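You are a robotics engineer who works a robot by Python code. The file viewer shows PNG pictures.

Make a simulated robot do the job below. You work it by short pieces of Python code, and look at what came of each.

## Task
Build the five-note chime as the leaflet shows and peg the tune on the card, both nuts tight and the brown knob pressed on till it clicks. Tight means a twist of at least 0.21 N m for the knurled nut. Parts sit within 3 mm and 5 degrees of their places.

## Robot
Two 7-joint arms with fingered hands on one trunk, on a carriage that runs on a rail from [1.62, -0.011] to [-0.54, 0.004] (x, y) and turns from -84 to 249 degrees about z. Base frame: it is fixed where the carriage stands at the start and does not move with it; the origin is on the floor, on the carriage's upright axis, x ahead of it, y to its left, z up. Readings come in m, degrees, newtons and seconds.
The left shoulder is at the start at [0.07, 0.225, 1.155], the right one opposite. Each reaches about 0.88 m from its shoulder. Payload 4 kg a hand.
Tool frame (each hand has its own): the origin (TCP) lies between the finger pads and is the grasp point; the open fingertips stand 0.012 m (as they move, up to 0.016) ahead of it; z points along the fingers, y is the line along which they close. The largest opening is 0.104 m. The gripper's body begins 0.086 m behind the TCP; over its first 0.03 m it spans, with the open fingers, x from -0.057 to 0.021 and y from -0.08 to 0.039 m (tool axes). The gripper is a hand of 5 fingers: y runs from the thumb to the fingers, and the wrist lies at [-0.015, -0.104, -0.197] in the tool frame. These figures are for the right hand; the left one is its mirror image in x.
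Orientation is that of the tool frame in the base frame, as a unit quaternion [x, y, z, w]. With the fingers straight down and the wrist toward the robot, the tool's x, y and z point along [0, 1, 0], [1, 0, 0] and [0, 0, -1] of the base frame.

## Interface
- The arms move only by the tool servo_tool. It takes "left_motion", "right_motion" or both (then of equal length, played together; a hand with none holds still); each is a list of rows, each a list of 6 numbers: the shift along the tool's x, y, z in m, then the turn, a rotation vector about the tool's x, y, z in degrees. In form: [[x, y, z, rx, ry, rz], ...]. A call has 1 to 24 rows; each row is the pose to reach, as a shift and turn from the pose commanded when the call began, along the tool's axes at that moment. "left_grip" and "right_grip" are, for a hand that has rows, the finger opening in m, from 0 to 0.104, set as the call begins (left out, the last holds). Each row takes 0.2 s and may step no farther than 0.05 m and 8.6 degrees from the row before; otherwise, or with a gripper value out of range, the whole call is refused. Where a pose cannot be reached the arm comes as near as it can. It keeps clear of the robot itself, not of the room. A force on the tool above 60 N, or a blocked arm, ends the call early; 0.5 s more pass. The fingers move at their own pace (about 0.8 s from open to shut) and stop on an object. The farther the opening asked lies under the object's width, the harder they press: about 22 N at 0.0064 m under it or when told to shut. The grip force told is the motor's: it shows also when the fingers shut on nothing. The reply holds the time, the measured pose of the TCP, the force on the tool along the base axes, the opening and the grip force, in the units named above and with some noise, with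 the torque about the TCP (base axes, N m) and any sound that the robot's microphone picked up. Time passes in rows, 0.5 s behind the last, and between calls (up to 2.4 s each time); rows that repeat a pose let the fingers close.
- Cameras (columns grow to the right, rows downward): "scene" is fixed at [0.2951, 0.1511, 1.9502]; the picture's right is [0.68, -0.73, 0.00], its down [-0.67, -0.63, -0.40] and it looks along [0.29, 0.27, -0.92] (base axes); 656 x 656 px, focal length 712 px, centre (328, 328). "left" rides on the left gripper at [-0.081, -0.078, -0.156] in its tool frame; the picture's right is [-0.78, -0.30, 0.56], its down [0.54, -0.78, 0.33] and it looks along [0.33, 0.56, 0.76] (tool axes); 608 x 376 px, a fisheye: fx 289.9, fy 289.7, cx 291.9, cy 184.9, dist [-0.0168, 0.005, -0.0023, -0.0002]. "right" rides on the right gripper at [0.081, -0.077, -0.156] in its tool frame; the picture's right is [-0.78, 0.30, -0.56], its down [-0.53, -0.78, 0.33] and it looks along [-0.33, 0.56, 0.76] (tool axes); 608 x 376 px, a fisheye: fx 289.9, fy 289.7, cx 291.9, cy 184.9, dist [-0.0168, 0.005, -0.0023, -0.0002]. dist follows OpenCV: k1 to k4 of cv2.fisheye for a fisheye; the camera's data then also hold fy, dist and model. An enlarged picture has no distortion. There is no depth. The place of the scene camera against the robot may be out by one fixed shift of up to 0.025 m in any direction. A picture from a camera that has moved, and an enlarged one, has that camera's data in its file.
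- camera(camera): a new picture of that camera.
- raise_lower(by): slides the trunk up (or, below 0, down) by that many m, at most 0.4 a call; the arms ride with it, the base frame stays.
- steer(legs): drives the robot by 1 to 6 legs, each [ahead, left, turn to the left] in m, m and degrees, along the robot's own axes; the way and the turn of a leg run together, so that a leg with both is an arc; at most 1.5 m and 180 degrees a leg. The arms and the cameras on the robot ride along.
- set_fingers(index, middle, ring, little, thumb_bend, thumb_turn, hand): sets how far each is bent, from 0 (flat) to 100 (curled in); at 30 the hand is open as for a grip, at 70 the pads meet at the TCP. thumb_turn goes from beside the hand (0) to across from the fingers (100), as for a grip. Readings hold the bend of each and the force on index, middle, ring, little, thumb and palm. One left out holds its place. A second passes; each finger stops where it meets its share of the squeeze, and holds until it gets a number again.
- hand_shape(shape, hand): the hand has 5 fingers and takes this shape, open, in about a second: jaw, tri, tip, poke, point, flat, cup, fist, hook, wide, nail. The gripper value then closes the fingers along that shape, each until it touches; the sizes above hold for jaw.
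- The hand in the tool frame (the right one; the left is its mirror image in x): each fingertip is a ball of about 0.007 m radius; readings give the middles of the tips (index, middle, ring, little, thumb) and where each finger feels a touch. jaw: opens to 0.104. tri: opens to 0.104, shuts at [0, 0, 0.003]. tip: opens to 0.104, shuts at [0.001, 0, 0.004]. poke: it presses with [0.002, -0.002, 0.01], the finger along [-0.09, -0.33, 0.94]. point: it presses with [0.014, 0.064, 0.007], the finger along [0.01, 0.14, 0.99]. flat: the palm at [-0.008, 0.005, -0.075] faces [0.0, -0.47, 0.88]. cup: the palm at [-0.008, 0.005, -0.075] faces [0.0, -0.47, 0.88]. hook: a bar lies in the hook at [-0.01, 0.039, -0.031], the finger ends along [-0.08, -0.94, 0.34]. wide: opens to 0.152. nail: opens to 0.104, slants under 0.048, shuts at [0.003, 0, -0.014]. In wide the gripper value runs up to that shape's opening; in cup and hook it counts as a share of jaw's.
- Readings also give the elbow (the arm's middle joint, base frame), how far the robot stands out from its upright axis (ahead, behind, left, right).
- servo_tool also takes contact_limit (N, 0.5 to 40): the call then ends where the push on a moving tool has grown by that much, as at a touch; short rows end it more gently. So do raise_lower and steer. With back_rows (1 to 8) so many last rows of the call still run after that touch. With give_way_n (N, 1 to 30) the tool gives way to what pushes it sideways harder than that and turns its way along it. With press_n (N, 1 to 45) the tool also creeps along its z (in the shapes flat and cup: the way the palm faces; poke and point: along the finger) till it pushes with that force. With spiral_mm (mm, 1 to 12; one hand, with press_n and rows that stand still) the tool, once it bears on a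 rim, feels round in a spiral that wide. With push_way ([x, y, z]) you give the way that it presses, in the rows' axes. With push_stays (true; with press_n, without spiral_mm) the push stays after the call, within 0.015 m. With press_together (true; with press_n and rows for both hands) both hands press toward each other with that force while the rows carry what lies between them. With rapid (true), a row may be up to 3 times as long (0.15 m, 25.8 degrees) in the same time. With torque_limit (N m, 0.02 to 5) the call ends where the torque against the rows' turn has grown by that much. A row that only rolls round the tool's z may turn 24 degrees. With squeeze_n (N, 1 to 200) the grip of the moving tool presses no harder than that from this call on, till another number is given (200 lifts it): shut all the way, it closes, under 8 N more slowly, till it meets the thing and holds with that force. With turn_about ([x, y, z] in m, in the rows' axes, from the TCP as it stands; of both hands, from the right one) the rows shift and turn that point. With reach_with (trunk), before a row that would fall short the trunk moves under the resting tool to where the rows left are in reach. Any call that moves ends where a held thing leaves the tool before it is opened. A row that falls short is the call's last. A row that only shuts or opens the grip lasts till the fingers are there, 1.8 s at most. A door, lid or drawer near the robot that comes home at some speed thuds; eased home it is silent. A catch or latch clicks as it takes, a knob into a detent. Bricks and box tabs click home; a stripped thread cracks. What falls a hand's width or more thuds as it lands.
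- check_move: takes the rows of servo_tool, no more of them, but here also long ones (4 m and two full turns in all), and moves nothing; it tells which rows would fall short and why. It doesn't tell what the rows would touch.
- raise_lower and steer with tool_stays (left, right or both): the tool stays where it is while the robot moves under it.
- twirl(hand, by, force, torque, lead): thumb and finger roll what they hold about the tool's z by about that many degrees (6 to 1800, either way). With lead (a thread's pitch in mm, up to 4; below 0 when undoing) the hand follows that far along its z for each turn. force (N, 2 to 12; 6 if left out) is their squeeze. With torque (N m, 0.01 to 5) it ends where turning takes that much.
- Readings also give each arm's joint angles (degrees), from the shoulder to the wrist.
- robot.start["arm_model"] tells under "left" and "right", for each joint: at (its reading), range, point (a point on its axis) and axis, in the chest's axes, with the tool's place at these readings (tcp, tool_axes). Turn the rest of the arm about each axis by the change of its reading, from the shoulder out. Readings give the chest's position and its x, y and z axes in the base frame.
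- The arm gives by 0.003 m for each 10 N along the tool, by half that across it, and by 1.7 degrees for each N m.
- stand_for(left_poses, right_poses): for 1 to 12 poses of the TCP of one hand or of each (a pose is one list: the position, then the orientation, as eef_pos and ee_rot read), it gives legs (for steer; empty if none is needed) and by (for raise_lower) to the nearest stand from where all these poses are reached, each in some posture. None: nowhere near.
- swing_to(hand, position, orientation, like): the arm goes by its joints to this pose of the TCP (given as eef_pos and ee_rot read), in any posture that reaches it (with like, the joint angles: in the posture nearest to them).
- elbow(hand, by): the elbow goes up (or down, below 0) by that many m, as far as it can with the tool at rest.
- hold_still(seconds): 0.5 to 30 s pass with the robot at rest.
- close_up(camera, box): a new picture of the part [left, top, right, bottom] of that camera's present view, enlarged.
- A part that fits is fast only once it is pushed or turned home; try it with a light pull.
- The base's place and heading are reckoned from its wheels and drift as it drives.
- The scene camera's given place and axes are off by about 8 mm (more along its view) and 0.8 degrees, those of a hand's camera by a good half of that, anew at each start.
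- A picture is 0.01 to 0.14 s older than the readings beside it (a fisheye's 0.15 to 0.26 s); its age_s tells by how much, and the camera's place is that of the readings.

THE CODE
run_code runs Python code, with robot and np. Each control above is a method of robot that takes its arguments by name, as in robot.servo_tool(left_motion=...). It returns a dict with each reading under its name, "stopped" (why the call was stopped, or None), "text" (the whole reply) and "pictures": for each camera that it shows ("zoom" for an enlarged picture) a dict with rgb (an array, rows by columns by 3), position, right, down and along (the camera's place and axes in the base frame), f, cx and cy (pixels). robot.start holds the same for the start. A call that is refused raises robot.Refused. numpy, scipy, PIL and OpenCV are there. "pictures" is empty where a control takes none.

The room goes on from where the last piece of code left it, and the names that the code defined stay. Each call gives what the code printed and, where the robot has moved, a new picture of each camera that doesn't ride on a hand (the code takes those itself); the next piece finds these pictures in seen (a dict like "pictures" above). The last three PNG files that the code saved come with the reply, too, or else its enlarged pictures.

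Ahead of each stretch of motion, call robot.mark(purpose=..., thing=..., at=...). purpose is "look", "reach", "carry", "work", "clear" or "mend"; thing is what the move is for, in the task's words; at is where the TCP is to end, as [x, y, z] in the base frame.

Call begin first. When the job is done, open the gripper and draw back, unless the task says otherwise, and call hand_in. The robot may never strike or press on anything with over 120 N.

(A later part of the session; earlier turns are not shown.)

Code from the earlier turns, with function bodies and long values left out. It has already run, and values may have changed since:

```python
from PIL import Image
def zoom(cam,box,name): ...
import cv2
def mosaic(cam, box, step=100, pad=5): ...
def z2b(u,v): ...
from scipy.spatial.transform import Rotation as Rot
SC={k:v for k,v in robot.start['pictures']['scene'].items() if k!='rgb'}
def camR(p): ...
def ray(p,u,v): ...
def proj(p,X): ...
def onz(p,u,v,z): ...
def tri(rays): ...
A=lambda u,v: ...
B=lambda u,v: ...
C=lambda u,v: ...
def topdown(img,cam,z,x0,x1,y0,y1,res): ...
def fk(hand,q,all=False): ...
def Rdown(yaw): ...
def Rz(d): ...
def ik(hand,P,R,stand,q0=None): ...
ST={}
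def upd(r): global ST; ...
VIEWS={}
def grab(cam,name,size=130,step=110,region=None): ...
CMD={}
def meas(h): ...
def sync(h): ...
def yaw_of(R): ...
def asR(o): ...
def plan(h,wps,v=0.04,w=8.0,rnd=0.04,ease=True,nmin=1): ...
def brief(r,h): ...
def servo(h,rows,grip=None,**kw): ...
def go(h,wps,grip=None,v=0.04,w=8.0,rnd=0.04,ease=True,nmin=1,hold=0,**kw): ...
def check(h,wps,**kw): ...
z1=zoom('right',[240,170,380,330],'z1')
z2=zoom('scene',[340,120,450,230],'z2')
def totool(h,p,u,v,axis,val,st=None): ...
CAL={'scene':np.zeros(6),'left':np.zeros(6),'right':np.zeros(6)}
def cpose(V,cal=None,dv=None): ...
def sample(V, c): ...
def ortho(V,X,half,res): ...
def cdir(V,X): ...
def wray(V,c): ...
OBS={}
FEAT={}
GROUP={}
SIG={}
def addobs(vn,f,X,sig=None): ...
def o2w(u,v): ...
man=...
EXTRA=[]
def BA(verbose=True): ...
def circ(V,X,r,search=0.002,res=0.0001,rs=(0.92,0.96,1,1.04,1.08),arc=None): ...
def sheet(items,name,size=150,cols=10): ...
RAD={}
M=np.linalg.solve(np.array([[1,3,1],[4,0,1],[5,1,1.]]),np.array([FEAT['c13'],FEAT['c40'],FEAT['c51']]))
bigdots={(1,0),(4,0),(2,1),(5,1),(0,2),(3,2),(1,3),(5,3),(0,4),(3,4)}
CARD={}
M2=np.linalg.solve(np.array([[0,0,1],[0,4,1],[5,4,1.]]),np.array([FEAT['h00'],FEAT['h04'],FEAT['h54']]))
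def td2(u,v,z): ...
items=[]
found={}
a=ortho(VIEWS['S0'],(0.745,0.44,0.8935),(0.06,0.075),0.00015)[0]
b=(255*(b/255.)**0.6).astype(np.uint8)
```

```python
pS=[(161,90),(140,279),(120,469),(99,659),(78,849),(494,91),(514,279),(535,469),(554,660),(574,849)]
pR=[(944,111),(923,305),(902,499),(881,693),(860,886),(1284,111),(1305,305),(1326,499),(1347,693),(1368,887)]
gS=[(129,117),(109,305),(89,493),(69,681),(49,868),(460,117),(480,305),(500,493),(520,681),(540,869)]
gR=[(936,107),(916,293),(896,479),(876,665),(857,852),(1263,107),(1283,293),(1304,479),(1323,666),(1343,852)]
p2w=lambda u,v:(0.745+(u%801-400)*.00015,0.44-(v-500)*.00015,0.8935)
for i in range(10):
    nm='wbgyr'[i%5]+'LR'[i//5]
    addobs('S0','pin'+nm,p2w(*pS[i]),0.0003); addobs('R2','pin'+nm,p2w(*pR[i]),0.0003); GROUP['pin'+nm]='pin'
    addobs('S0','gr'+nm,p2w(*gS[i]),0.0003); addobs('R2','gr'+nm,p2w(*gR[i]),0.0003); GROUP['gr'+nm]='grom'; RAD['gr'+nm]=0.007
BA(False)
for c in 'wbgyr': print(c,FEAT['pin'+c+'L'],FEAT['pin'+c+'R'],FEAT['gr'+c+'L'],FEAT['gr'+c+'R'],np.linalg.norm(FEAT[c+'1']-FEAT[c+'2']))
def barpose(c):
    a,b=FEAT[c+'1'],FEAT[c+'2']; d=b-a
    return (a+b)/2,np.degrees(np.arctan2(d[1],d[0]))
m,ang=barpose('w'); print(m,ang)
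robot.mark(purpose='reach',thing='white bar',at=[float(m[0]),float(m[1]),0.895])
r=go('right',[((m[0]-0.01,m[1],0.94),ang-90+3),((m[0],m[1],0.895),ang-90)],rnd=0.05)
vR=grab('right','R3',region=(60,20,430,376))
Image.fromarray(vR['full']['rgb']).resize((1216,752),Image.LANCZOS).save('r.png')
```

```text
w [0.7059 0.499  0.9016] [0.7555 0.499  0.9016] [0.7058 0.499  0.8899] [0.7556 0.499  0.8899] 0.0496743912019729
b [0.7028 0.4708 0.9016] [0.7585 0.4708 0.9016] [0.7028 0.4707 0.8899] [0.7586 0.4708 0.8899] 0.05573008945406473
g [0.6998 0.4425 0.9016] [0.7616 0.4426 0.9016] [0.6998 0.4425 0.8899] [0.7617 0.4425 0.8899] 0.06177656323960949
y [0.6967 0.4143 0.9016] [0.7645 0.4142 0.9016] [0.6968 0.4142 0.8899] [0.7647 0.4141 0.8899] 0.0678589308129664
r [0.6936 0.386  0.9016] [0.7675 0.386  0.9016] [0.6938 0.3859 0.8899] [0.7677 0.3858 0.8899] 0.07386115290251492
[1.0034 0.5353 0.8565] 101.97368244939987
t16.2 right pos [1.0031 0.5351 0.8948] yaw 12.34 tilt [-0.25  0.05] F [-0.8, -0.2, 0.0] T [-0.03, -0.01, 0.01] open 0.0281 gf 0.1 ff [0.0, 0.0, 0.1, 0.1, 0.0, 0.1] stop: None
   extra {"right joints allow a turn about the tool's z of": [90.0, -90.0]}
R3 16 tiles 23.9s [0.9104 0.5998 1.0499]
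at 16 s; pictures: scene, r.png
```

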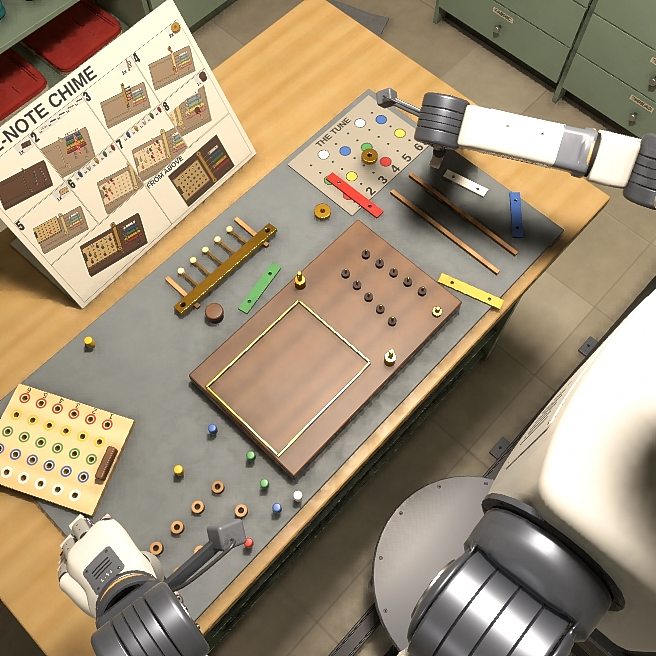

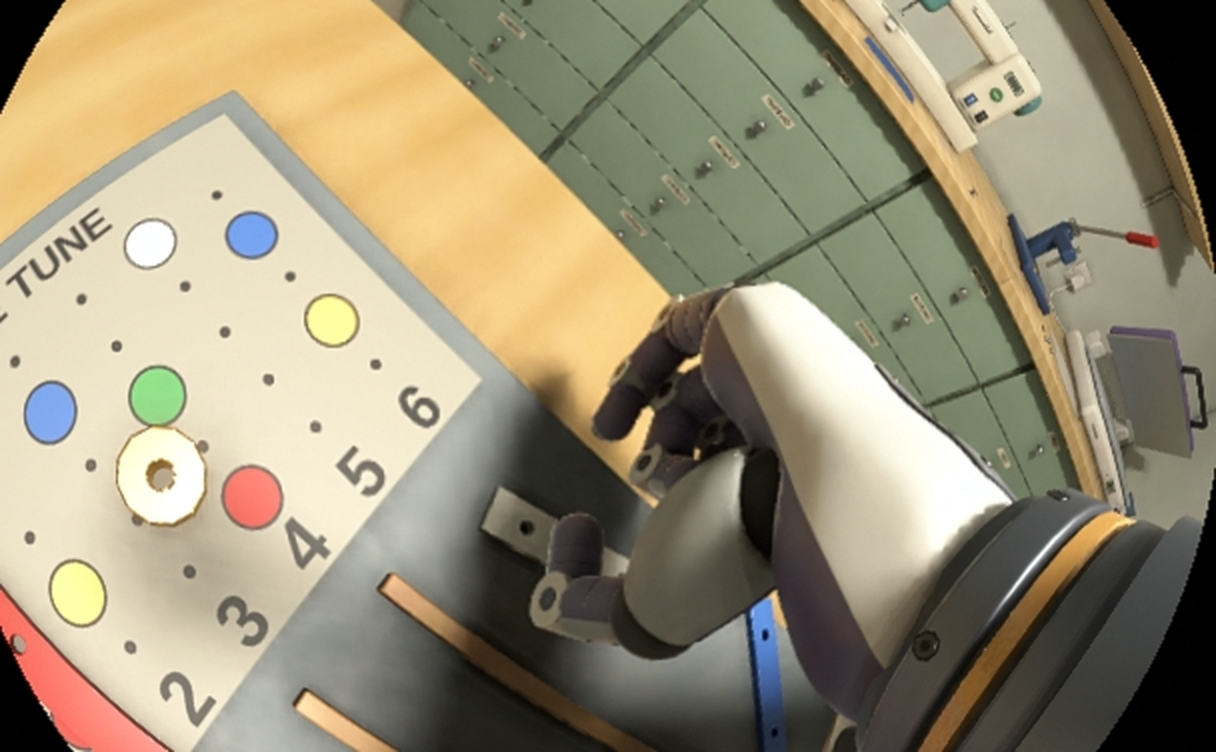

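```python
print(r['text'])
vS=grab('scene','S2',size=110,step=100,region=(150,80,570,400))
def autoobs(vn,names,thr=2.0,search=0.003,sig=0.00015,show=True):
    items=[]
    for f in names:
        o=circ(VIEWS[vn],FEAT[f],RAD[f],search=search)
        if o:
            items.append(('%s %.1f'%(f,o['score']),o['vis']))
            if o['score']>thr: addobs(vn,f,o['X'],sig)
    if show and items: sheet(items,'sh',size=110,cols=14)
autoobs('R3',[f for f in RAD if f[0]=='c']+['b1','b2'],thr=2.5)
BA()
a=ortho(VIEWS['S0'],(0.78,0.52,0.8565),(0.32,0.24),0.0007)[0]
b=ortho(VIEWS['S2'],(0.78,0.52,0.8565),(0.32,0.24),0.0007)[0]
Image.fromarray(np.hstack([a,b])).save('o1.png')
```

```text
time: 16.2
left_eef_pos: [0.1975, 0.3517, 1.1091]
left_ee_rot: [-0.014, 1.0, 0.0, -0.001]
left_ft_force: [-0.4, -0.1, 0.5]
left_torque: [0.01, 0.01, -0.01]
left_opening: 0.1035
left_grasp_force: 0.2
left_shape: jaw
left_bend: [30.0, 30.0, 30.0, 30.0, 30.0, 97.0]
left_finger forces: [0.0, 0.0, 0.0, 0.1, 0.1, 0.0]
left_fingertips: [[-0.0056, 0.0577, 0.0033], [0.0116, 0.0591, 0.0039], [0.0279, 0.0591, 0.0002], [0.0429, 0.0566, -0.0188], [0.0006, -0.0584, 0.0025]]
left_joint angles: [-11.9, 39.9, 35.8, 139.8, 52.4, -98.7, 11.7]
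left_elbow: [0.1428, 0.0189, 1.0883]
right_eef_pos: [1.0031, 0.5351, 0.8948]
right_ee_rot: [0.627, 0.779, -0.002, 0.001]
right_ft_force: [-0.8, -0.2, 0.0]
right_torque: [-0.03, -0.01, 0.01]
right_opening: 0.0281
right_grasp_force: 0.1
right_shape: nail
right_bend: [70.0, 93.0, 95.0, 96.0, 50.0, 100.0]
right_finger forces: [0.0, 0.0, 0.1, 0.1, 0.0, 0.1]
right_fingertips: [[0.0025, 0.0225, -0.0126], [-0.0085, -0.0036, -0.0473], [-0.0251, -0.0068, -0.055], [-0.0365, -0.0082, -0.0613], [0.0019, -0.0222, -0.0155]]
right_joint angles: [25.6, 41.8, -35.7, 88.5, 11.8, -97.7, 101.8]
right_elbow: [1.0316, 0.2077, 1.1112]
right joints allow a turn about the tool's z of: [90.0, -90.0]
trunk travel left (down, up): [-0.835, 0.105]
robot x, y, heading: [0.5971, -0.0025, 91.5]
stands out: [0.559, 0.228, 1.36, 1.248]
chest position: [0.5968, -0.0033, 1.3393]
chest axes: [[-0.0288, 0.9996, 0.0], [-0.9996, -0.0288, 0.0], [0.0, 0.0, 1.0]]
S2 20 tiles 15.0s [0.2951 0.1511 1.9502]
scene [ 2.2 22.7 12.6] [ 0.26 -0.25 -0.32] sd [1.8 2.1 4. ] [0.1  0.09 0.17]
left [ 2.9  2.4 -1.2] [0.11 0.25 0.43] sd [1.9 1.6 1.9] [0.15 0.12 0.16]
right [-0.3 -1.6 -2.6] [ 0.06  0.16 -0.15] sd [1.7 1.6 1.9] [0.13 0.11 0.15]
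L1 37 med 0.06 max 1.03 nutA dv [ 0.  -0.1 -0. ] [-0.02  0.   -0.05]
R1 43 med 0.03 max 0.56 c51 dv [0.1 0.  0.2] [ 0.07 -0.08 -0.12]
R2 55 med 0.05 max 1.01 c34 dv [-0.2  0.1 -0.1] [-0.01  0.08  0.13]
S0 57 med 0.03 max 0.26 c21 dv [0. 0. 0.] [0. 0. 0.]
S1 20 med 0.02 max 0.63 fNE dv [0. 0. 0.] [0. 0. 0.]
{'bar': np.float64(0.8565), 'board': np.float64(0.8638), 'card': np.float64(0.8544), 'grom': np.float64(0.8899), 'pin': np.float64(0.9016)}
at 16 s; pictures: sh.png, o1.png
```

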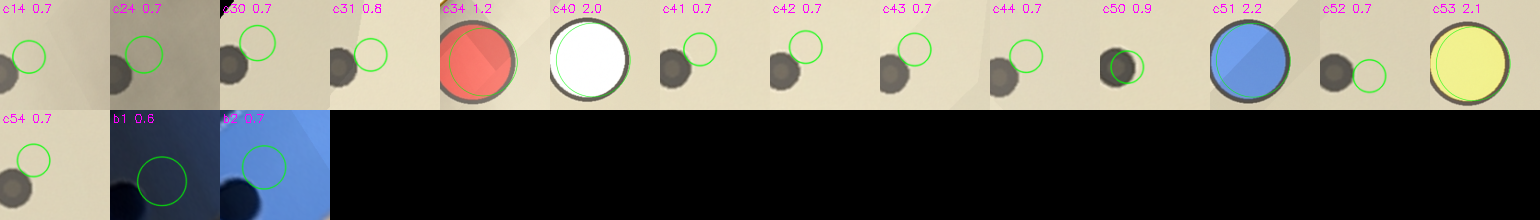

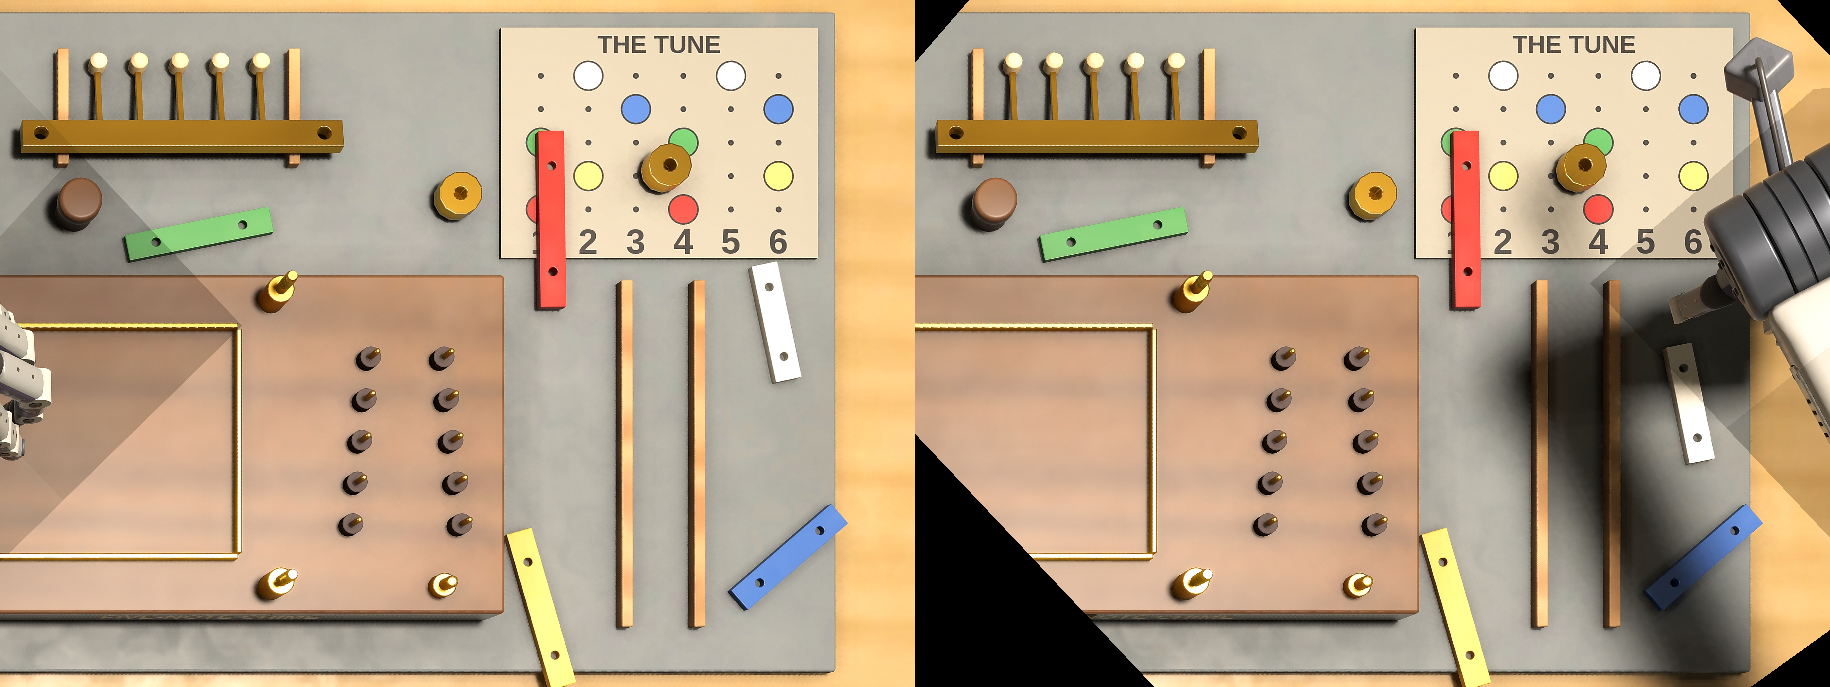

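```python
vR=grab('right','R3b',region=(60,20,430,376))
print(VIEWS['R3']['full']['position'],vR['full']['position'],VIEWS['R3']['full']['age_s'],vR['full']['age_s'])
for vn in('R3','R3b'):
    print(vn,[ (f,np.round((circ(VIEWS[vn],FEAT[f],RAD[f],search=0.007)['X']-FEAT[f])[:2]*1000,1)) for f in ('c30','c42','c50','c54','c24','b2')])
```

```text
R3b 16 tiles 24.4s [0.9104 0.5998 1.0499]
[0.9104 0.5998 1.0499] [0.9104 0.5998 1.0499] 0.183 0.183
Traceback (most recent call last):
  File "code22", line 5, in <module>
    print(vn,[ (f,np.round((circ(VIEWS[vn],FEAT[f],RAD[f],search=0.007)['X']-FEAT[f])[:2]*1000,1)) for f in ('c30','c42','c50','c54','c24','b2')])
                            ~~~~~~~~~~~~~~~~~~~~~~~~~~~~~~~~~~~~~~~~~~~^^^^^
TypeError: 'NoneType' object is not subscriptable
at 16 s; pictures: 216_zoom.png, 217_zoom.png, 218_zoom.png
```

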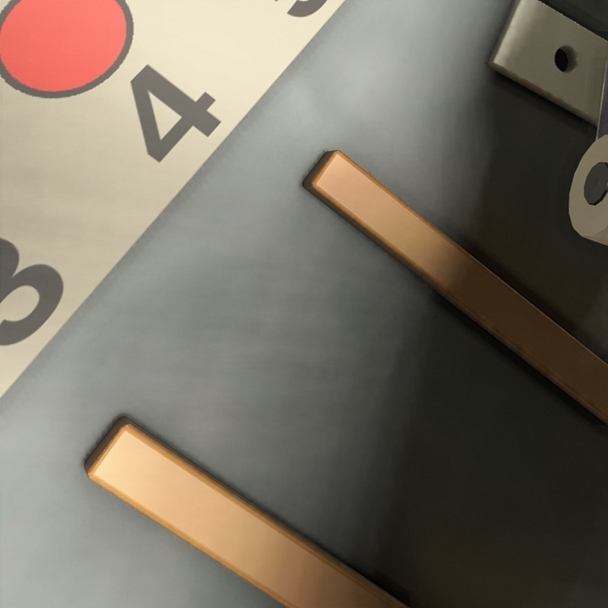

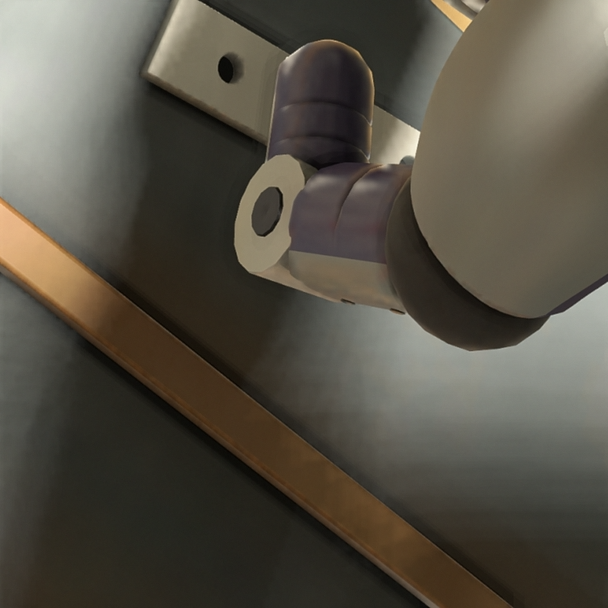

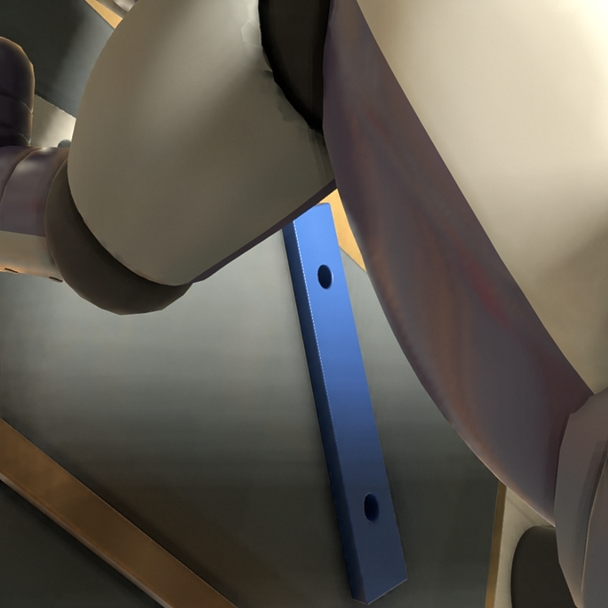

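```python
for vn in('R3','R3b'):
    o=[(f,circ(VIEWS[vn],FEAT[f],RAD[f],search=0.007)) for f in ('c30','c42','c50','c54','c24','b2')]
    print(vn,[(f,np.round((x['X']-FEAT[f])[:2]*1000,1)) for f,x in o if x])
autoobs('R3',[f for f in RAD if f[0]=='c']+['b1','b2'],thr=2.0,search=0.007)
BA()
```

```text
R3 [('c42', array([-4.7, -1.8])), ('c50', array([-4.2, -1.4])), ('c54', array([-4.6, -2.5])), ('c24', array([-5.7, -2.1])), ('b2', array([-5. , -4.8]))]
R3b [('c42', array([-4.7, -1.8])), ('c50', array([-4.2, -1.4])), ('c54', array([-4.6, -2.5])), ('c24', array([-5.7, -2.1])), ('b2', array([-5. , -4.8]))]
scene [ 2.3 23.4 19.9] [ 0.28 -0.37 -0.51] sd [1.8 1.8 2.9] [0.08 0.08 0.14]
left [ 3.6  1.4 -1.3] [0.03 0.16 0.27] sd [1.7 1.5 1.8] [0.14 0.11 0.14]
right [-2.5 -1.8 -4.5] [ 0.26  0.11 -0.32] sd [1.5 1.2 1.7] [0.11 0.09 0.13]
L1 37 med 0.08 max 1.02 nutA dv [ 0.1 -0.1 -0. ] [-0.02  0.   -0.03]
R1 43 med 0.03 max 0.57 c51 dv [ 0.5  0.3 -0.3] [ 0.06 -0.08 -0.16]
R2 55 med 0.05 max 0.93 c34 dv [-1.1 -0.3  0.6] [-0.04  0.13  0.08]
R3 16 med 0.02 max 0.22 c34 dv [ 0.5  0.  -0.2] [-0.01 -0.07  0.12]
S0 57 med 0.03 max 0.26 c21 dv [0. 0. 0.] [0. 0. 0.]
S1 20 med 0.02 max 0.62 fNE dv [0. 0. 0.] [0. 0. 0.]
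{'bar': np.float64(0.8608), 'board': np.float64(0.8684), 'card': np.float64(0.8589), 'grom': np.float64(0.8938), 'pin': np.float64(0.9054)}
at 16 s; pictures: sh.png
```

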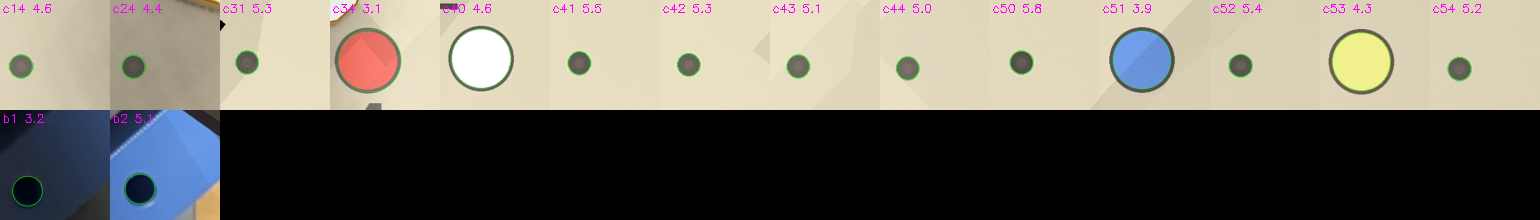

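```python
def pdir(p,u,v):
    d=np.array([(u+.5-p['cx'])/p['f'],(v+.5-p['cy'])/p['f'],1.]); return d/np.linalg.norm(d)
def toolpose(V):
    h=V['cam']; P=np.array(V['st'][h+'_eef_pos']); R=Rot.from_quat(V['st'][h+'_ee_rot']).as_matrix()
    return P,R
# nominal mount from all views
def mount(h):
    ps=[];rs=[]
    for V in VIEWS.values():
        if V['cam']==h:
            P,R=toolpose(V); ps.append(R.T@(V['full']['position']-P)); rs.append(R.T@camR(V['full']))
    return np.mean(ps,0),Rot.from_matrix(rs).mean().as_matrix(),np.std(ps,0)
MNT={h:mount(h) for h in('left','right')}; print(MNT['right'])
def camtool(h):
    p,R,_=MNT[h]; c=CAL[h]; return p+R@c[:3],R@Rot.from_rotvec(c[3:]).as_matrix()
def tool_in_map(V):
    Pc,Rc=cpose(V); p,R=camtool(V['cam']); Rt=Rc@R.T; return Pc-Rt@p,Rt
k=.608
X,e=tri([wray(VIEWS['R2'],pdir(z1,277*k,757*k)),wray(VIEWS['S0'],pdir(z2,201,501))])
P,R=tool_in_map(VIEWS['R2']); print('thumb knuckle',R.T@(X-P),e)
for f,g in(('w1',(1.0075,0.4535)),('w2',(0.997,0.502))):
    for vn in list(VIEWS):
        OBS.pop((vn,f),None)
    FEAT[f]=np.array([g[0],g[1],0.8608])
autoobs('S2',['w1','w2'],search=0.008,show=False); autoobs('R3',['w2'],search=0.008,show=False)
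BA(False); print(FEAT['w1'],FEAT['w2'],barpose('w'))
m,ang=barpose('w')
ims=[ortho(VIEWS[vn],(0.965,0.51,0.8608),(0.06,0.07),0.00015)[0] for vn in('S2','R3')]
Image.fromarray((255*(np.hstack(ims)/255.)**0.7).astype(np.uint8)).save('o1.png')
p,R=camtool('right'); img=z1['rgb'].copy()
for t in np.array(ST['right_fingertips'])[[0,1,4]]:
    c=R.T@(t-p); cv2.circle(img,(int(z1['cx']+z1['f']*c[0]/c[2]),int(z1['cy']+z1['f']*c[1]/c[2])),int(0.007*z1['f']/c[2]),(0,255,0),1)
Image.fromarray(img).save('z1.png')
```

```text
(array([ 0.0818, -0.0767, -0.155 ]), array([[-0.7766, -0.5338, -0.3346],
       [ 0.2957, -0.7778,  0.5546],
       [-0.5563,  0.3318,  0.7619]]), array([0.0007, 0.0008, 0.0003]))
thumb knuckle [ 0.01   -0.0466 -0.0175] [np.float64(0.0002824849304183118), np.float64(0.00028248493041807337)]
[1.0003 0.4557 0.8608] [0.9906 0.5039 0.8608] (array([0.9955, 0.4798, 0.8608]), np.float64(101.35652425643826))
at 16 s; pictures: o1.png, z1.png
```

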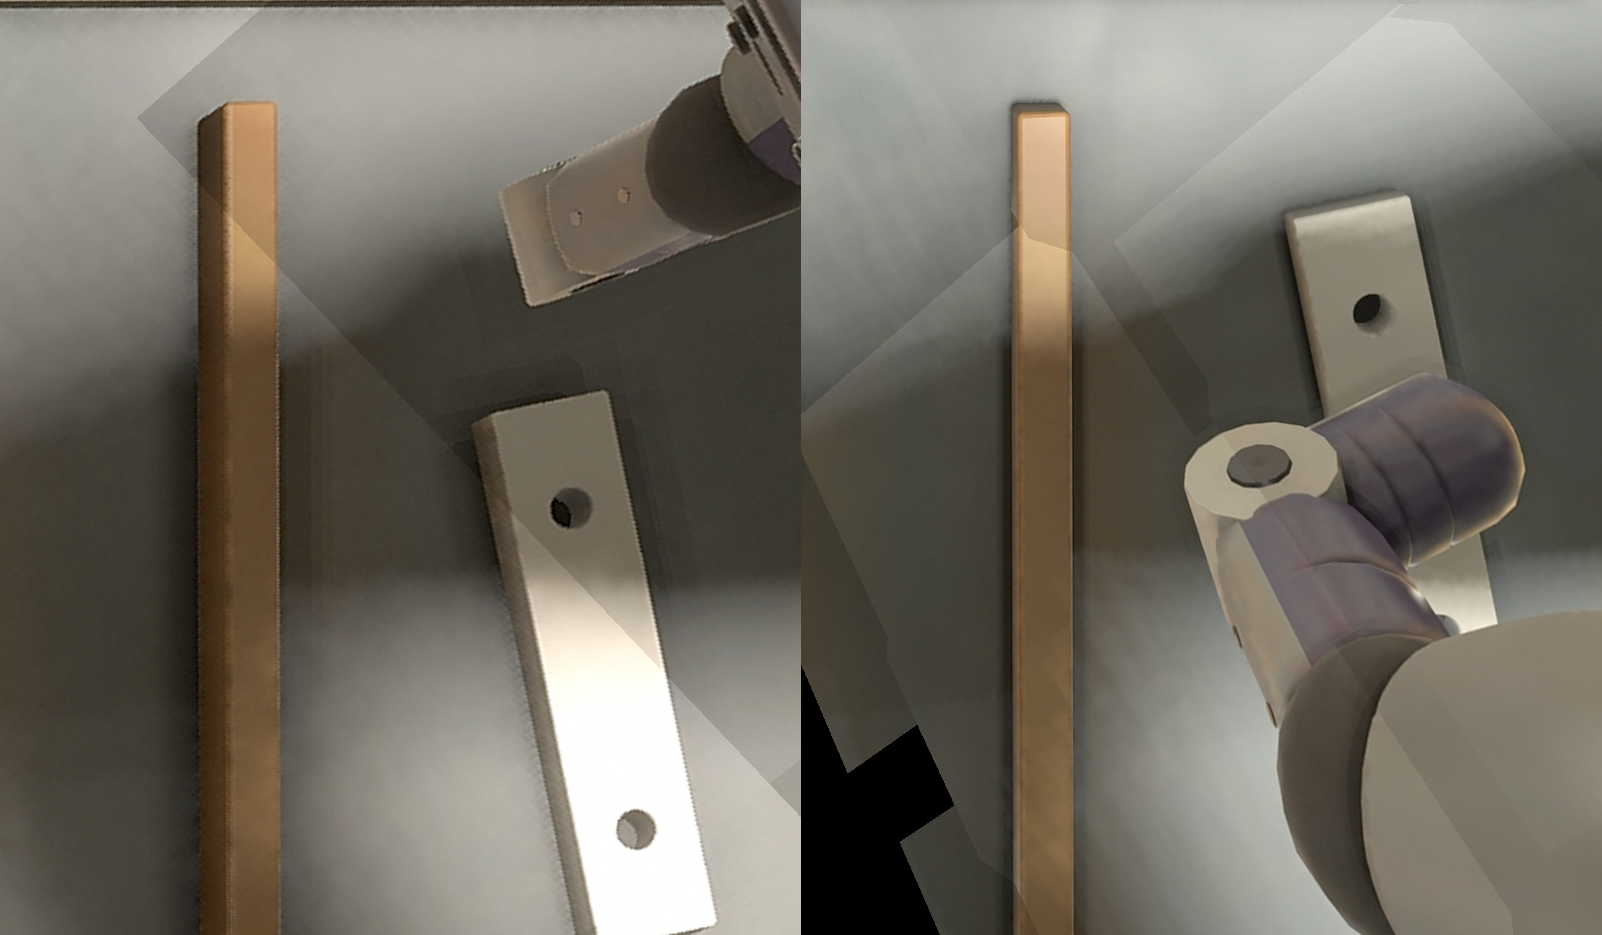

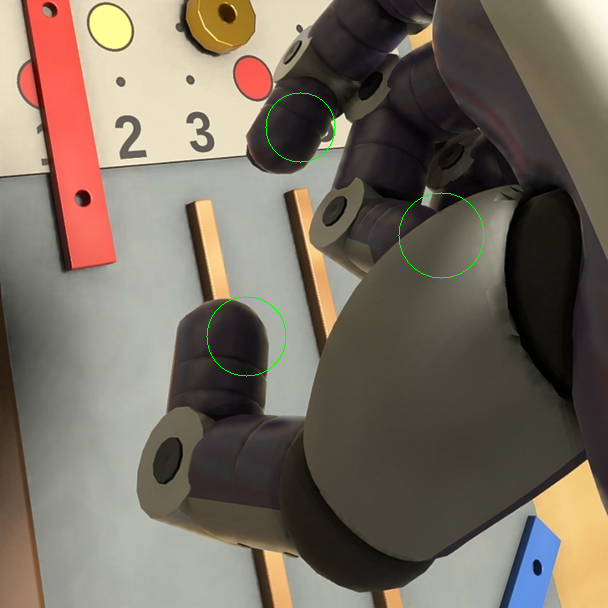

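```python
def ptool(h,p,u,v,axis,val):
    o,R=camtool(h); d=R@pdir(p,u,v); return o+d*(val-o[axis])/d[axis]
print(camtool('right')[0])
print('thumb',ptool('right',z1,222,343,0,0.0015),'index',ptool('right',z1,283,138,0,0.0025))
z3=zoom('right',[255,185,335,295],'z3')
img=(255*(z3['rgb']/255.)**0.55).astype(np.uint8)
Image.fromarray(img).resize((1216,1216),Image.LANCZOS).save('z3.png')
img=(255*(z2['rgb'][350:580,120:350]/255.)**0.55).astype(np.uint8)
Image.fromarray(img).resize((920,920),Image.LANCZOS).save('z2b.png')
print(z3['f'],z3['cx'],z3['cy'])
```

```text
[ 0.0862 -0.0786 -0.1576]
thumb [ 0.0015 -0.0224 -0.0076] index [ 0.0025  0.0215 -0.0073]
1507.0 286.4 -0.9
at 16 s; pictures: z3.png, z2b.png
```

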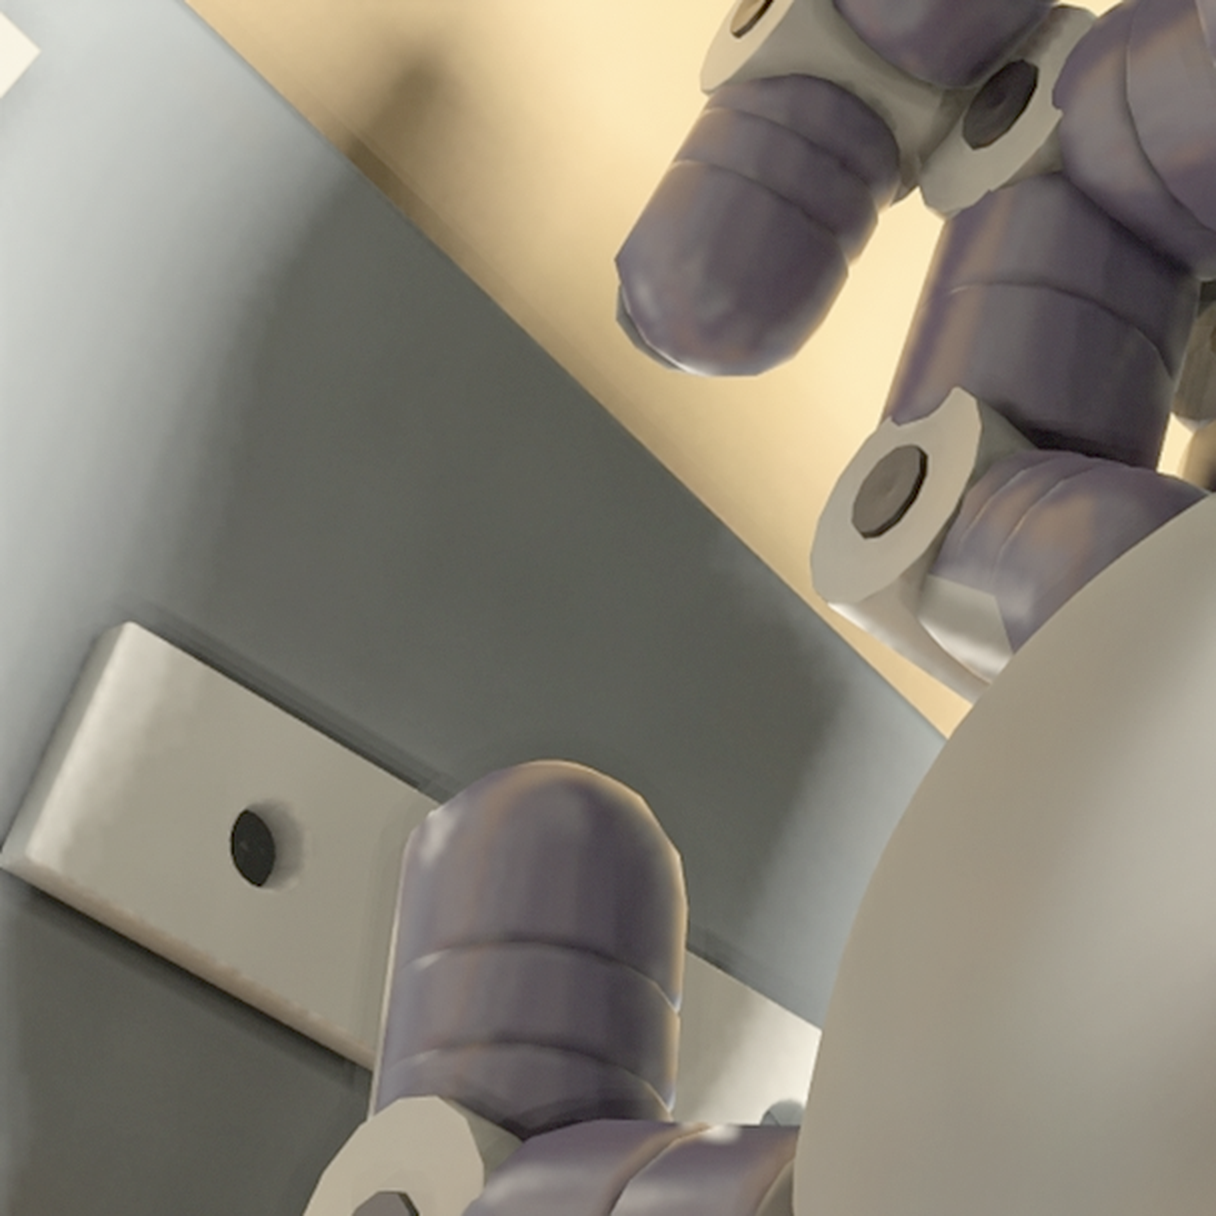

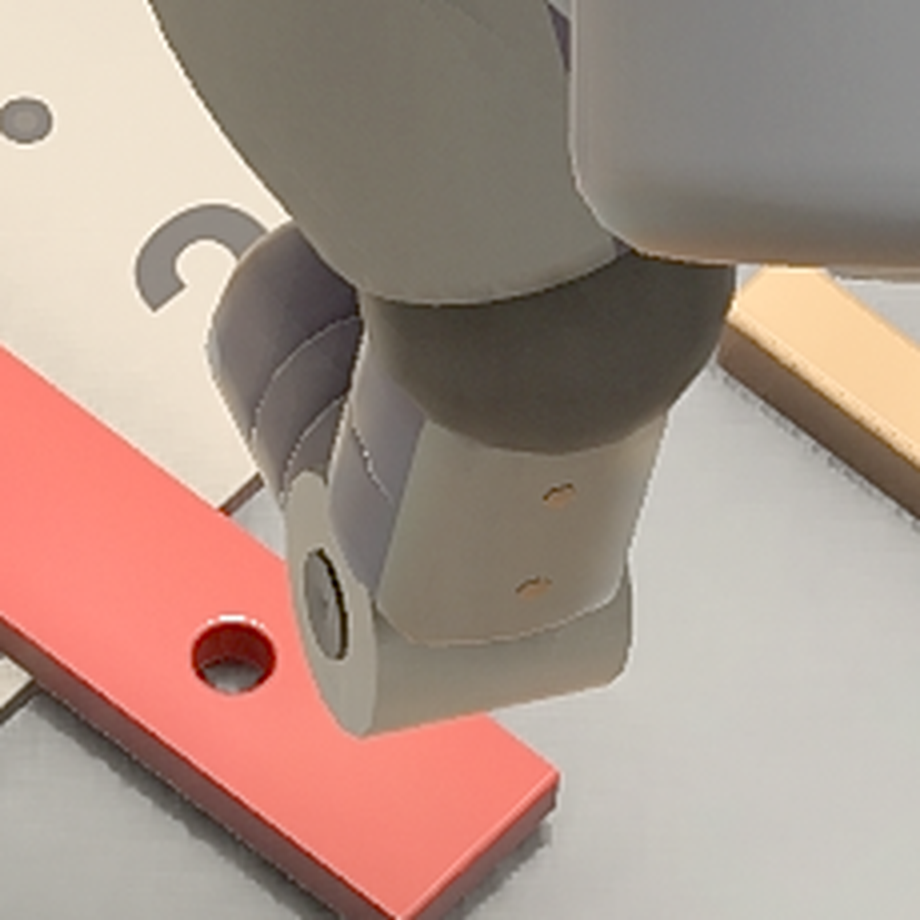

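```python
X,e=tri([wray(VIEWS['R2'],pdir(z3,272,450)),wray(VIEWS['S0'],pdir(z2,200.5,432.5))])
P,R=tool_in_map(VIEWS['R2']); print('thumb tip',R.T@(X-P),e)
def offs(V):
    # map -> reading offset at this view
    Pm,Rm=tool_in_map(V); P,R=toolpose(V); return P-Pm, yaw_of(R)-yaw_of(Rm)
for vn in('R1','R2','R3'): print(vn,offs(VIEWS[vn]))
m,ang=barpose('w'); yaw=ang-90
tgt=m-Rdown(yaw)@np.array([0.002,0,0]); tgt[2]=0.864
robot.mark(purpose='reach',thing='white bar',at=[float(x) for x in tgt])
r=go('right',[((tgt[0],tgt[1],0.885),yaw),(tgt,yaw)],v=0.025,rnd=0.015)
def snap(h,name,box=(215,165,385,335),g=0.6,k=1.5):
    p=robot.camera(camera=h)['pictures'][h]
    if h=='left': box=(584-box[2],box[1],584-box[0],box[3])
    z=robot.close_up(camera=h,box=list(box))['pictures']['zoom']
    VIEWS[name]=V=dict(cam=h,full=p,tiles=[z],st=dict(ST),name=name)
    im=(255*(z['rgb']/255.)**g).astype(np.uint8)
    Image.fromarray(im).resize((int(im.shape[1]*k),int(im.shape[0]*k)),Image.LANCZOS).save('snap.png')
    return V
V=snap('right','t')
```

```text
thumb tip [ 0.005  -0.0247 -0.0137] [np.float64(0.00011972566431920129), np.float64(0.00011972566431938846)]
R1 (array([-0.0012,  0.0005,  0.0004]), np.float64(0.18361042115802206))
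R2 (array([-0.0001, -0.0006, -0.    ]), np.float64(-0.17771222544658372))
R3 (array([-0.0003, -0.0006, -0.0002]), np.float64(-0.0808540598909353))
t18.5 right pos [0.9968 0.4781 0.8642] yaw 11.20 tilt [-0.07 -0.09] F [0.6, 0.9, 0.0] T [0.01, -0.01, 0.03] open 0.0281 gf 0.1 ff [0.0, 0.0, 0.0, 0.0, 0.0, 0.1] stop: None
   extra {"right joints allow a turn about the tool's z of": [70.0, -90.0]}
at 19 s; pictures: scene, snap.png
```

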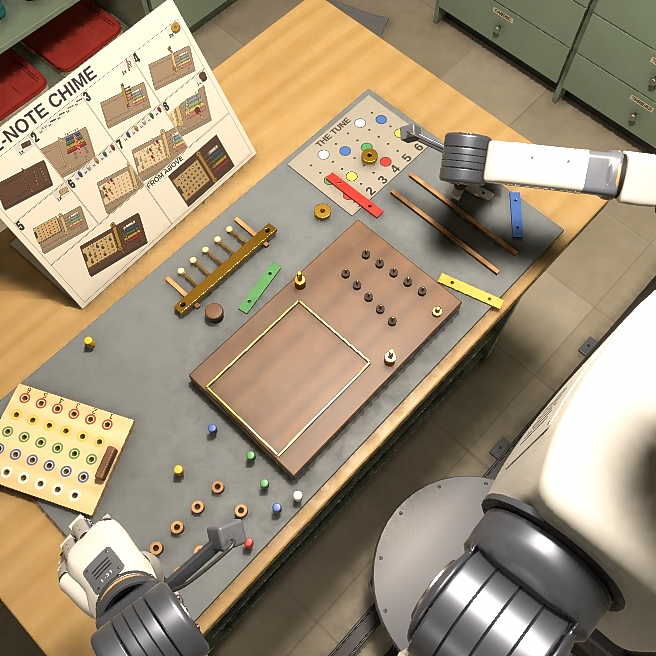

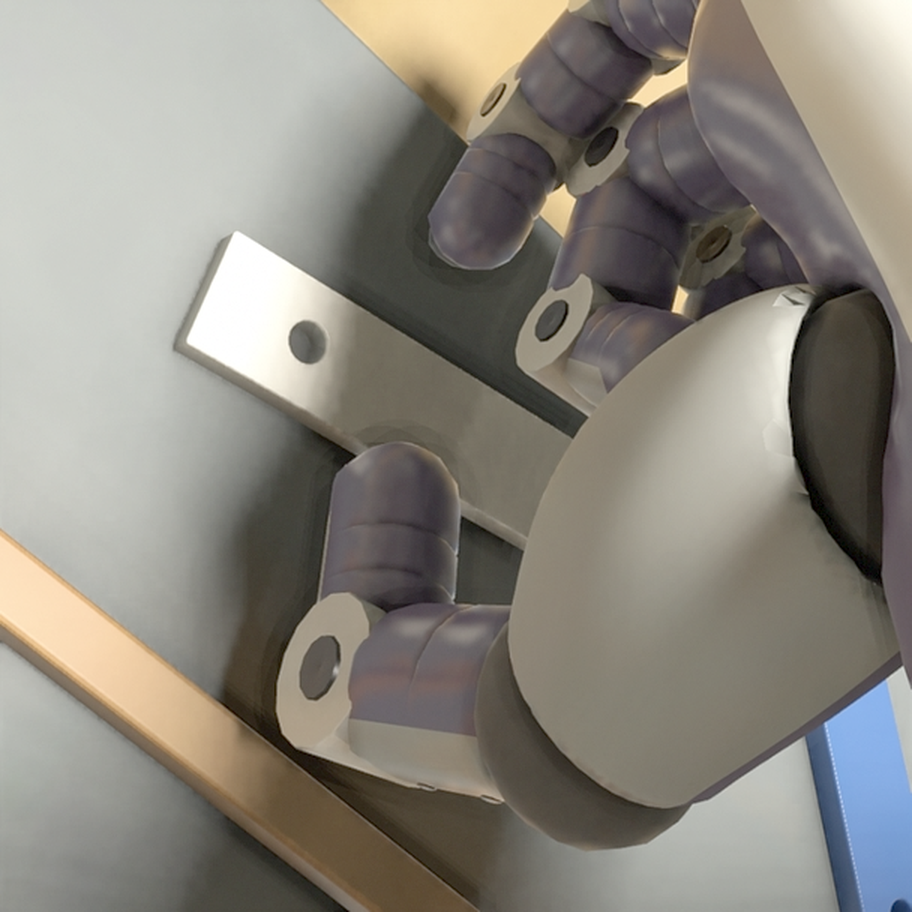

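```python
z4=zoom('scene',[420,150,500,230],'z4')
Image.fromarray((255*(z4['rgb']/255.)**0.6).astype(np.uint8)).resize((984,984),Image.LANCZOS).save('z4.png')
o=circ(V,FEAT['w2'],0.003,search=0.005); print(o['X']-FEAT['w2'],o['score'])
P,R=tool_in_map(V); print('hole in tool',R.T@(o['X']-P))
im=ortho(V,(0.985,0.49,0.8608),(0.055,0.055),0.00012)[0]
Image.fromarray((255*(im/255.)**0.6).astype(np.uint8)).save('o1.png')
```

```text
[0.003  0.0018 0.    ] 1.5309120416641235
hole in tool [0.0293 0.0029 0.0056]
at 19 s; pictures: z4.png, o1.png
```

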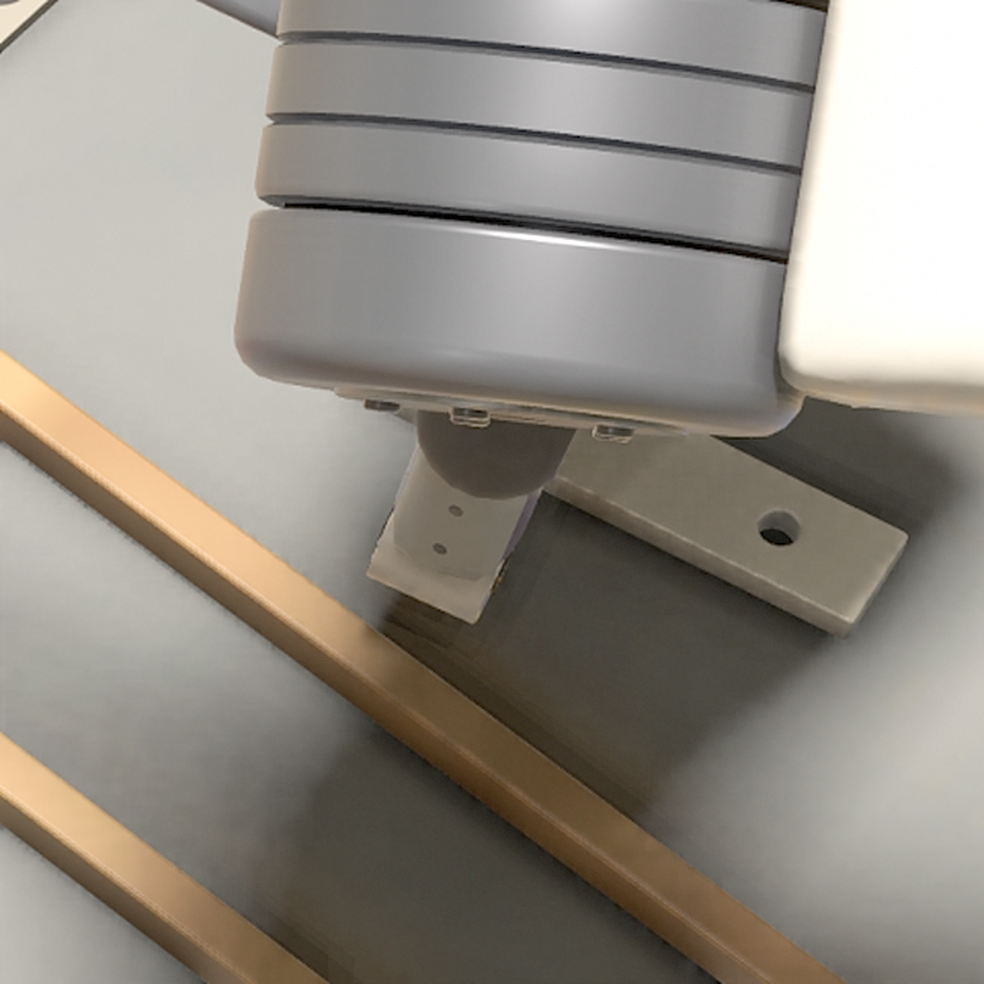

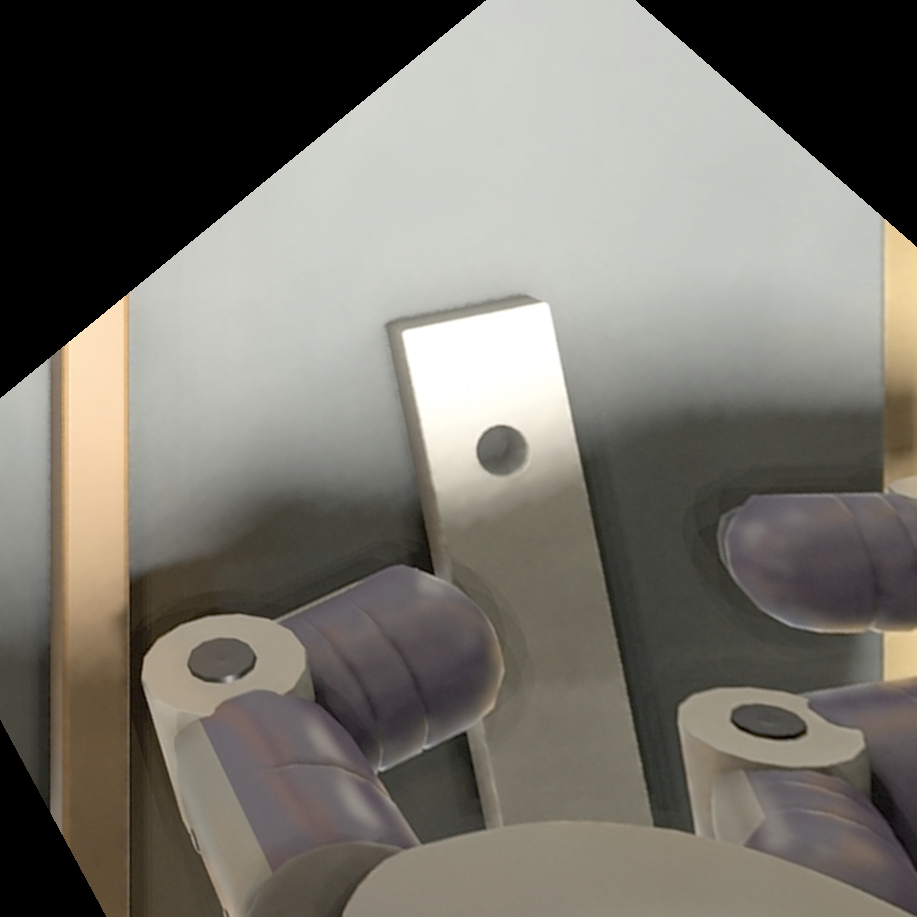

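```python
VIEWS['ts']=dict(cam='scene',full=SC,tiles=[z4],name='ts')
o1=circ(VIEWS['ts'],FEAT['w1']+[0,-0.013,0],0.003,search=0.004); o2=circ(V,FEAT['w2']+[0,-0.013,0],0.003,search=0.004)
print(o1['X'],o1['score'],o2['X'],o2['score'],np.linalg.norm(o1['X']-o2['X']))
P,R=tool_in_map(V); print('tool in map',P,yaw_of(R))
mid=(o1['X']+o2['X'])/2; d=R.T@(mid-P); print('bar middle in tool',d)
def plan(h,wps,v=0.04,w=8.0,rnd=0.04,ease=True,nmin=1):
    P0,R0=CMD[h]
    Ps=[P0]+[np.array(p,float) for p,_ in wps]; Rs=[R0]+[asR(o) for _,o in wps]
    X=[np.zeros(6)]
    for i in range(1,len(Ps)):
        X.append(np.r_[Ps[i]-P0,Rot.from_matrix(R0.T@Rs[i]).as_rotvec(degrees=True)])
    X=np.array(X)
    cost=lambda d: np.maximum(np.linalg.norm(d[...,:3],axis=-1)/v,np.linalg.norm(d[...,3:],axis=-1)/w)
    D=[X[0]]
    for i in range(1,len(X)-1):
        la=np.linalg.norm((X[i]-X[i-1])[:3])+1e-9; lb=np.linalg.norm((X[i+1]-X[i])[:3])+1e-9
        a=X[i]+(X[i-1]-X[i])*min(0.5,rnd/la); b=X[i]+(X[i+1]-X[i])*min(0.5,rnd/lb)
        for t in np.linspace(0,1,12): D.append((1-t)**2*a+2*t*(1-t)*X[i]+t*t*b)
    D.append(X[-1]); D=np.array(D)
    s=np.r_[0,np.cumsum(cost(np.diff(D,axis=0))+1e-9)]; S=s[-1]
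    n=max(nmin,int(np.ceil(S)))
    ei,eo={True:((0.35,0.7),(0.03,0.17,0.42,0.75)),False:((),()),'soft':((0.2,0.2,0.35,0.6),(0.03,0.17,0.42,0.75)),'go':((0.35,0.7),(0.35,0.7))}[ease]
    while True:
        sp=np.ones(n)
        for j,f in enumerate(ei):
            if j<n: sp[j]=min(sp[j],f)
        for j,f in enumerate(eo):
            if j<n: sp[n-1-j]=min(sp[n-1-j],f)
        if sp.sum()>=S: break
        n+=1
    u=np.cumsum(sp)/sp.sum()*S
    Y=np.array([np.interp(u,s,D[:,k]) for k in range(6)]).T
    return np.c_[Y[:,:3]@R0,Y[:,3:]],(Ps[-1],Rs[-1])
```

```text
[1.0002 0.443  0.8608] 3.6597297191619873 [0.9902 0.491  0.8608] 5.358579158782959 0.04900497259288576
tool in map [0.9964 0.4764 0.8664] 11.248698752142621
bar middle in tool [-0.0089 -0.003   0.0056]
at 19 s; pictures: none, as the robot has not moved
```

```python
FEAT['w1'],FEAT['w2']=o1['X'],o2['X']
for k in [k for k in OBS if k[1] in('w1','w2')]: del OBS[k]
robot.mark(purpose='reach',thing='white bar',at=[0.997,0.467,0.855])
r=servo('right',[[-0.006,-0.001,0.0005,0,0,0],[-0.011,-0.002,0.002,0,0,0]])
r=servo('right',[[0,0,0,0,0,0]]*4,press_n=3)
print(r['text'][r['text'].find('right_eef'):])
V=snap('right','t')
```

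```text
t19.3 right pos [0.9973 0.4663 0.8631] yaw 11.20 tilt [0. 0.] F [-0.6, -0.1, 0.3] T [0.07, 0.0, 0.01] open 0.0281 gf 0.0 ff [0.1, 0.2, 0.0, 0.1, 0.1, 0.1] stop: None
   extra {"right joints allow a turn about the tool's z of": [70.0, -90.0]}
t20.5 right pos [0.9973 0.4662 0.8583] yaw 11.20 tilt [-0.07 -0.09] F [0.5, 0.0, 0.0] T [0.0, 0.0, -0.01] open 0.0281 gf 0.1 ff [0.0, 0.1, 0.0, 0.0, 0.0, 0.1] stop: None
   extra {'left_mean force': [-0.29, 0.07, 0.04], 'right_mean force': [0.1, -0.07, -0.15], "right joints allow a turn about the tool's z of": [70.0, -90.0]}
right_eef_pos: [0.9973, 0.4662, 0.8583]
right_ee_rot: [0.635, 0.773, 0.0, 0.001]
right_ft_force: [0.5, 0.0, 0.0]
right_mean force: [0.1, -0.07, -0.15]
right_torque: [0.0, 0.0, -0.01]
right_opening: 0.0281
right_grasp_force: 0.1
right_shape: nail
right_bend: [70.0, 93.0, 95.0, 96.0, 50.0, 100.0]
right_finger forces: [0.0, 0.1, 0.0, 0.0, 0.0, 0.1]
right_fingertips: [[0.0025, 0.0225, -0.0126], [-0.0085, -0.0036, -0.0473], [-0.0251, -0.0068, -0.055], [-0.0365, -0.0082, -0.0613], [0.0019, -0.0222, -0.0155]]
right_joint angles: [14.0, 45.5, -35.3, 97.6, 10.5, -97.0, 110.1]
right_elbow: [1.0496, 0.1543, 1.1028]
right joints allow a turn about the tool's z of: [70.0, -90.0]
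trunk travel left (down, up): [-0.835, 0.105]
robot x, y, heading: [0.5971, -0.0025, 91.5]
stands out: [0.489, 0.228, 1.36, 1.248]
chest position: [0.5967, -0.0033, 1.3392]
chest axes: [[-0.0288, 0.9996, 0.0], [-0.9996, -0.0288, 0.0], [0.0, 0.0, 1.0]]
at 21 s; pictures: scene, snap.png
```

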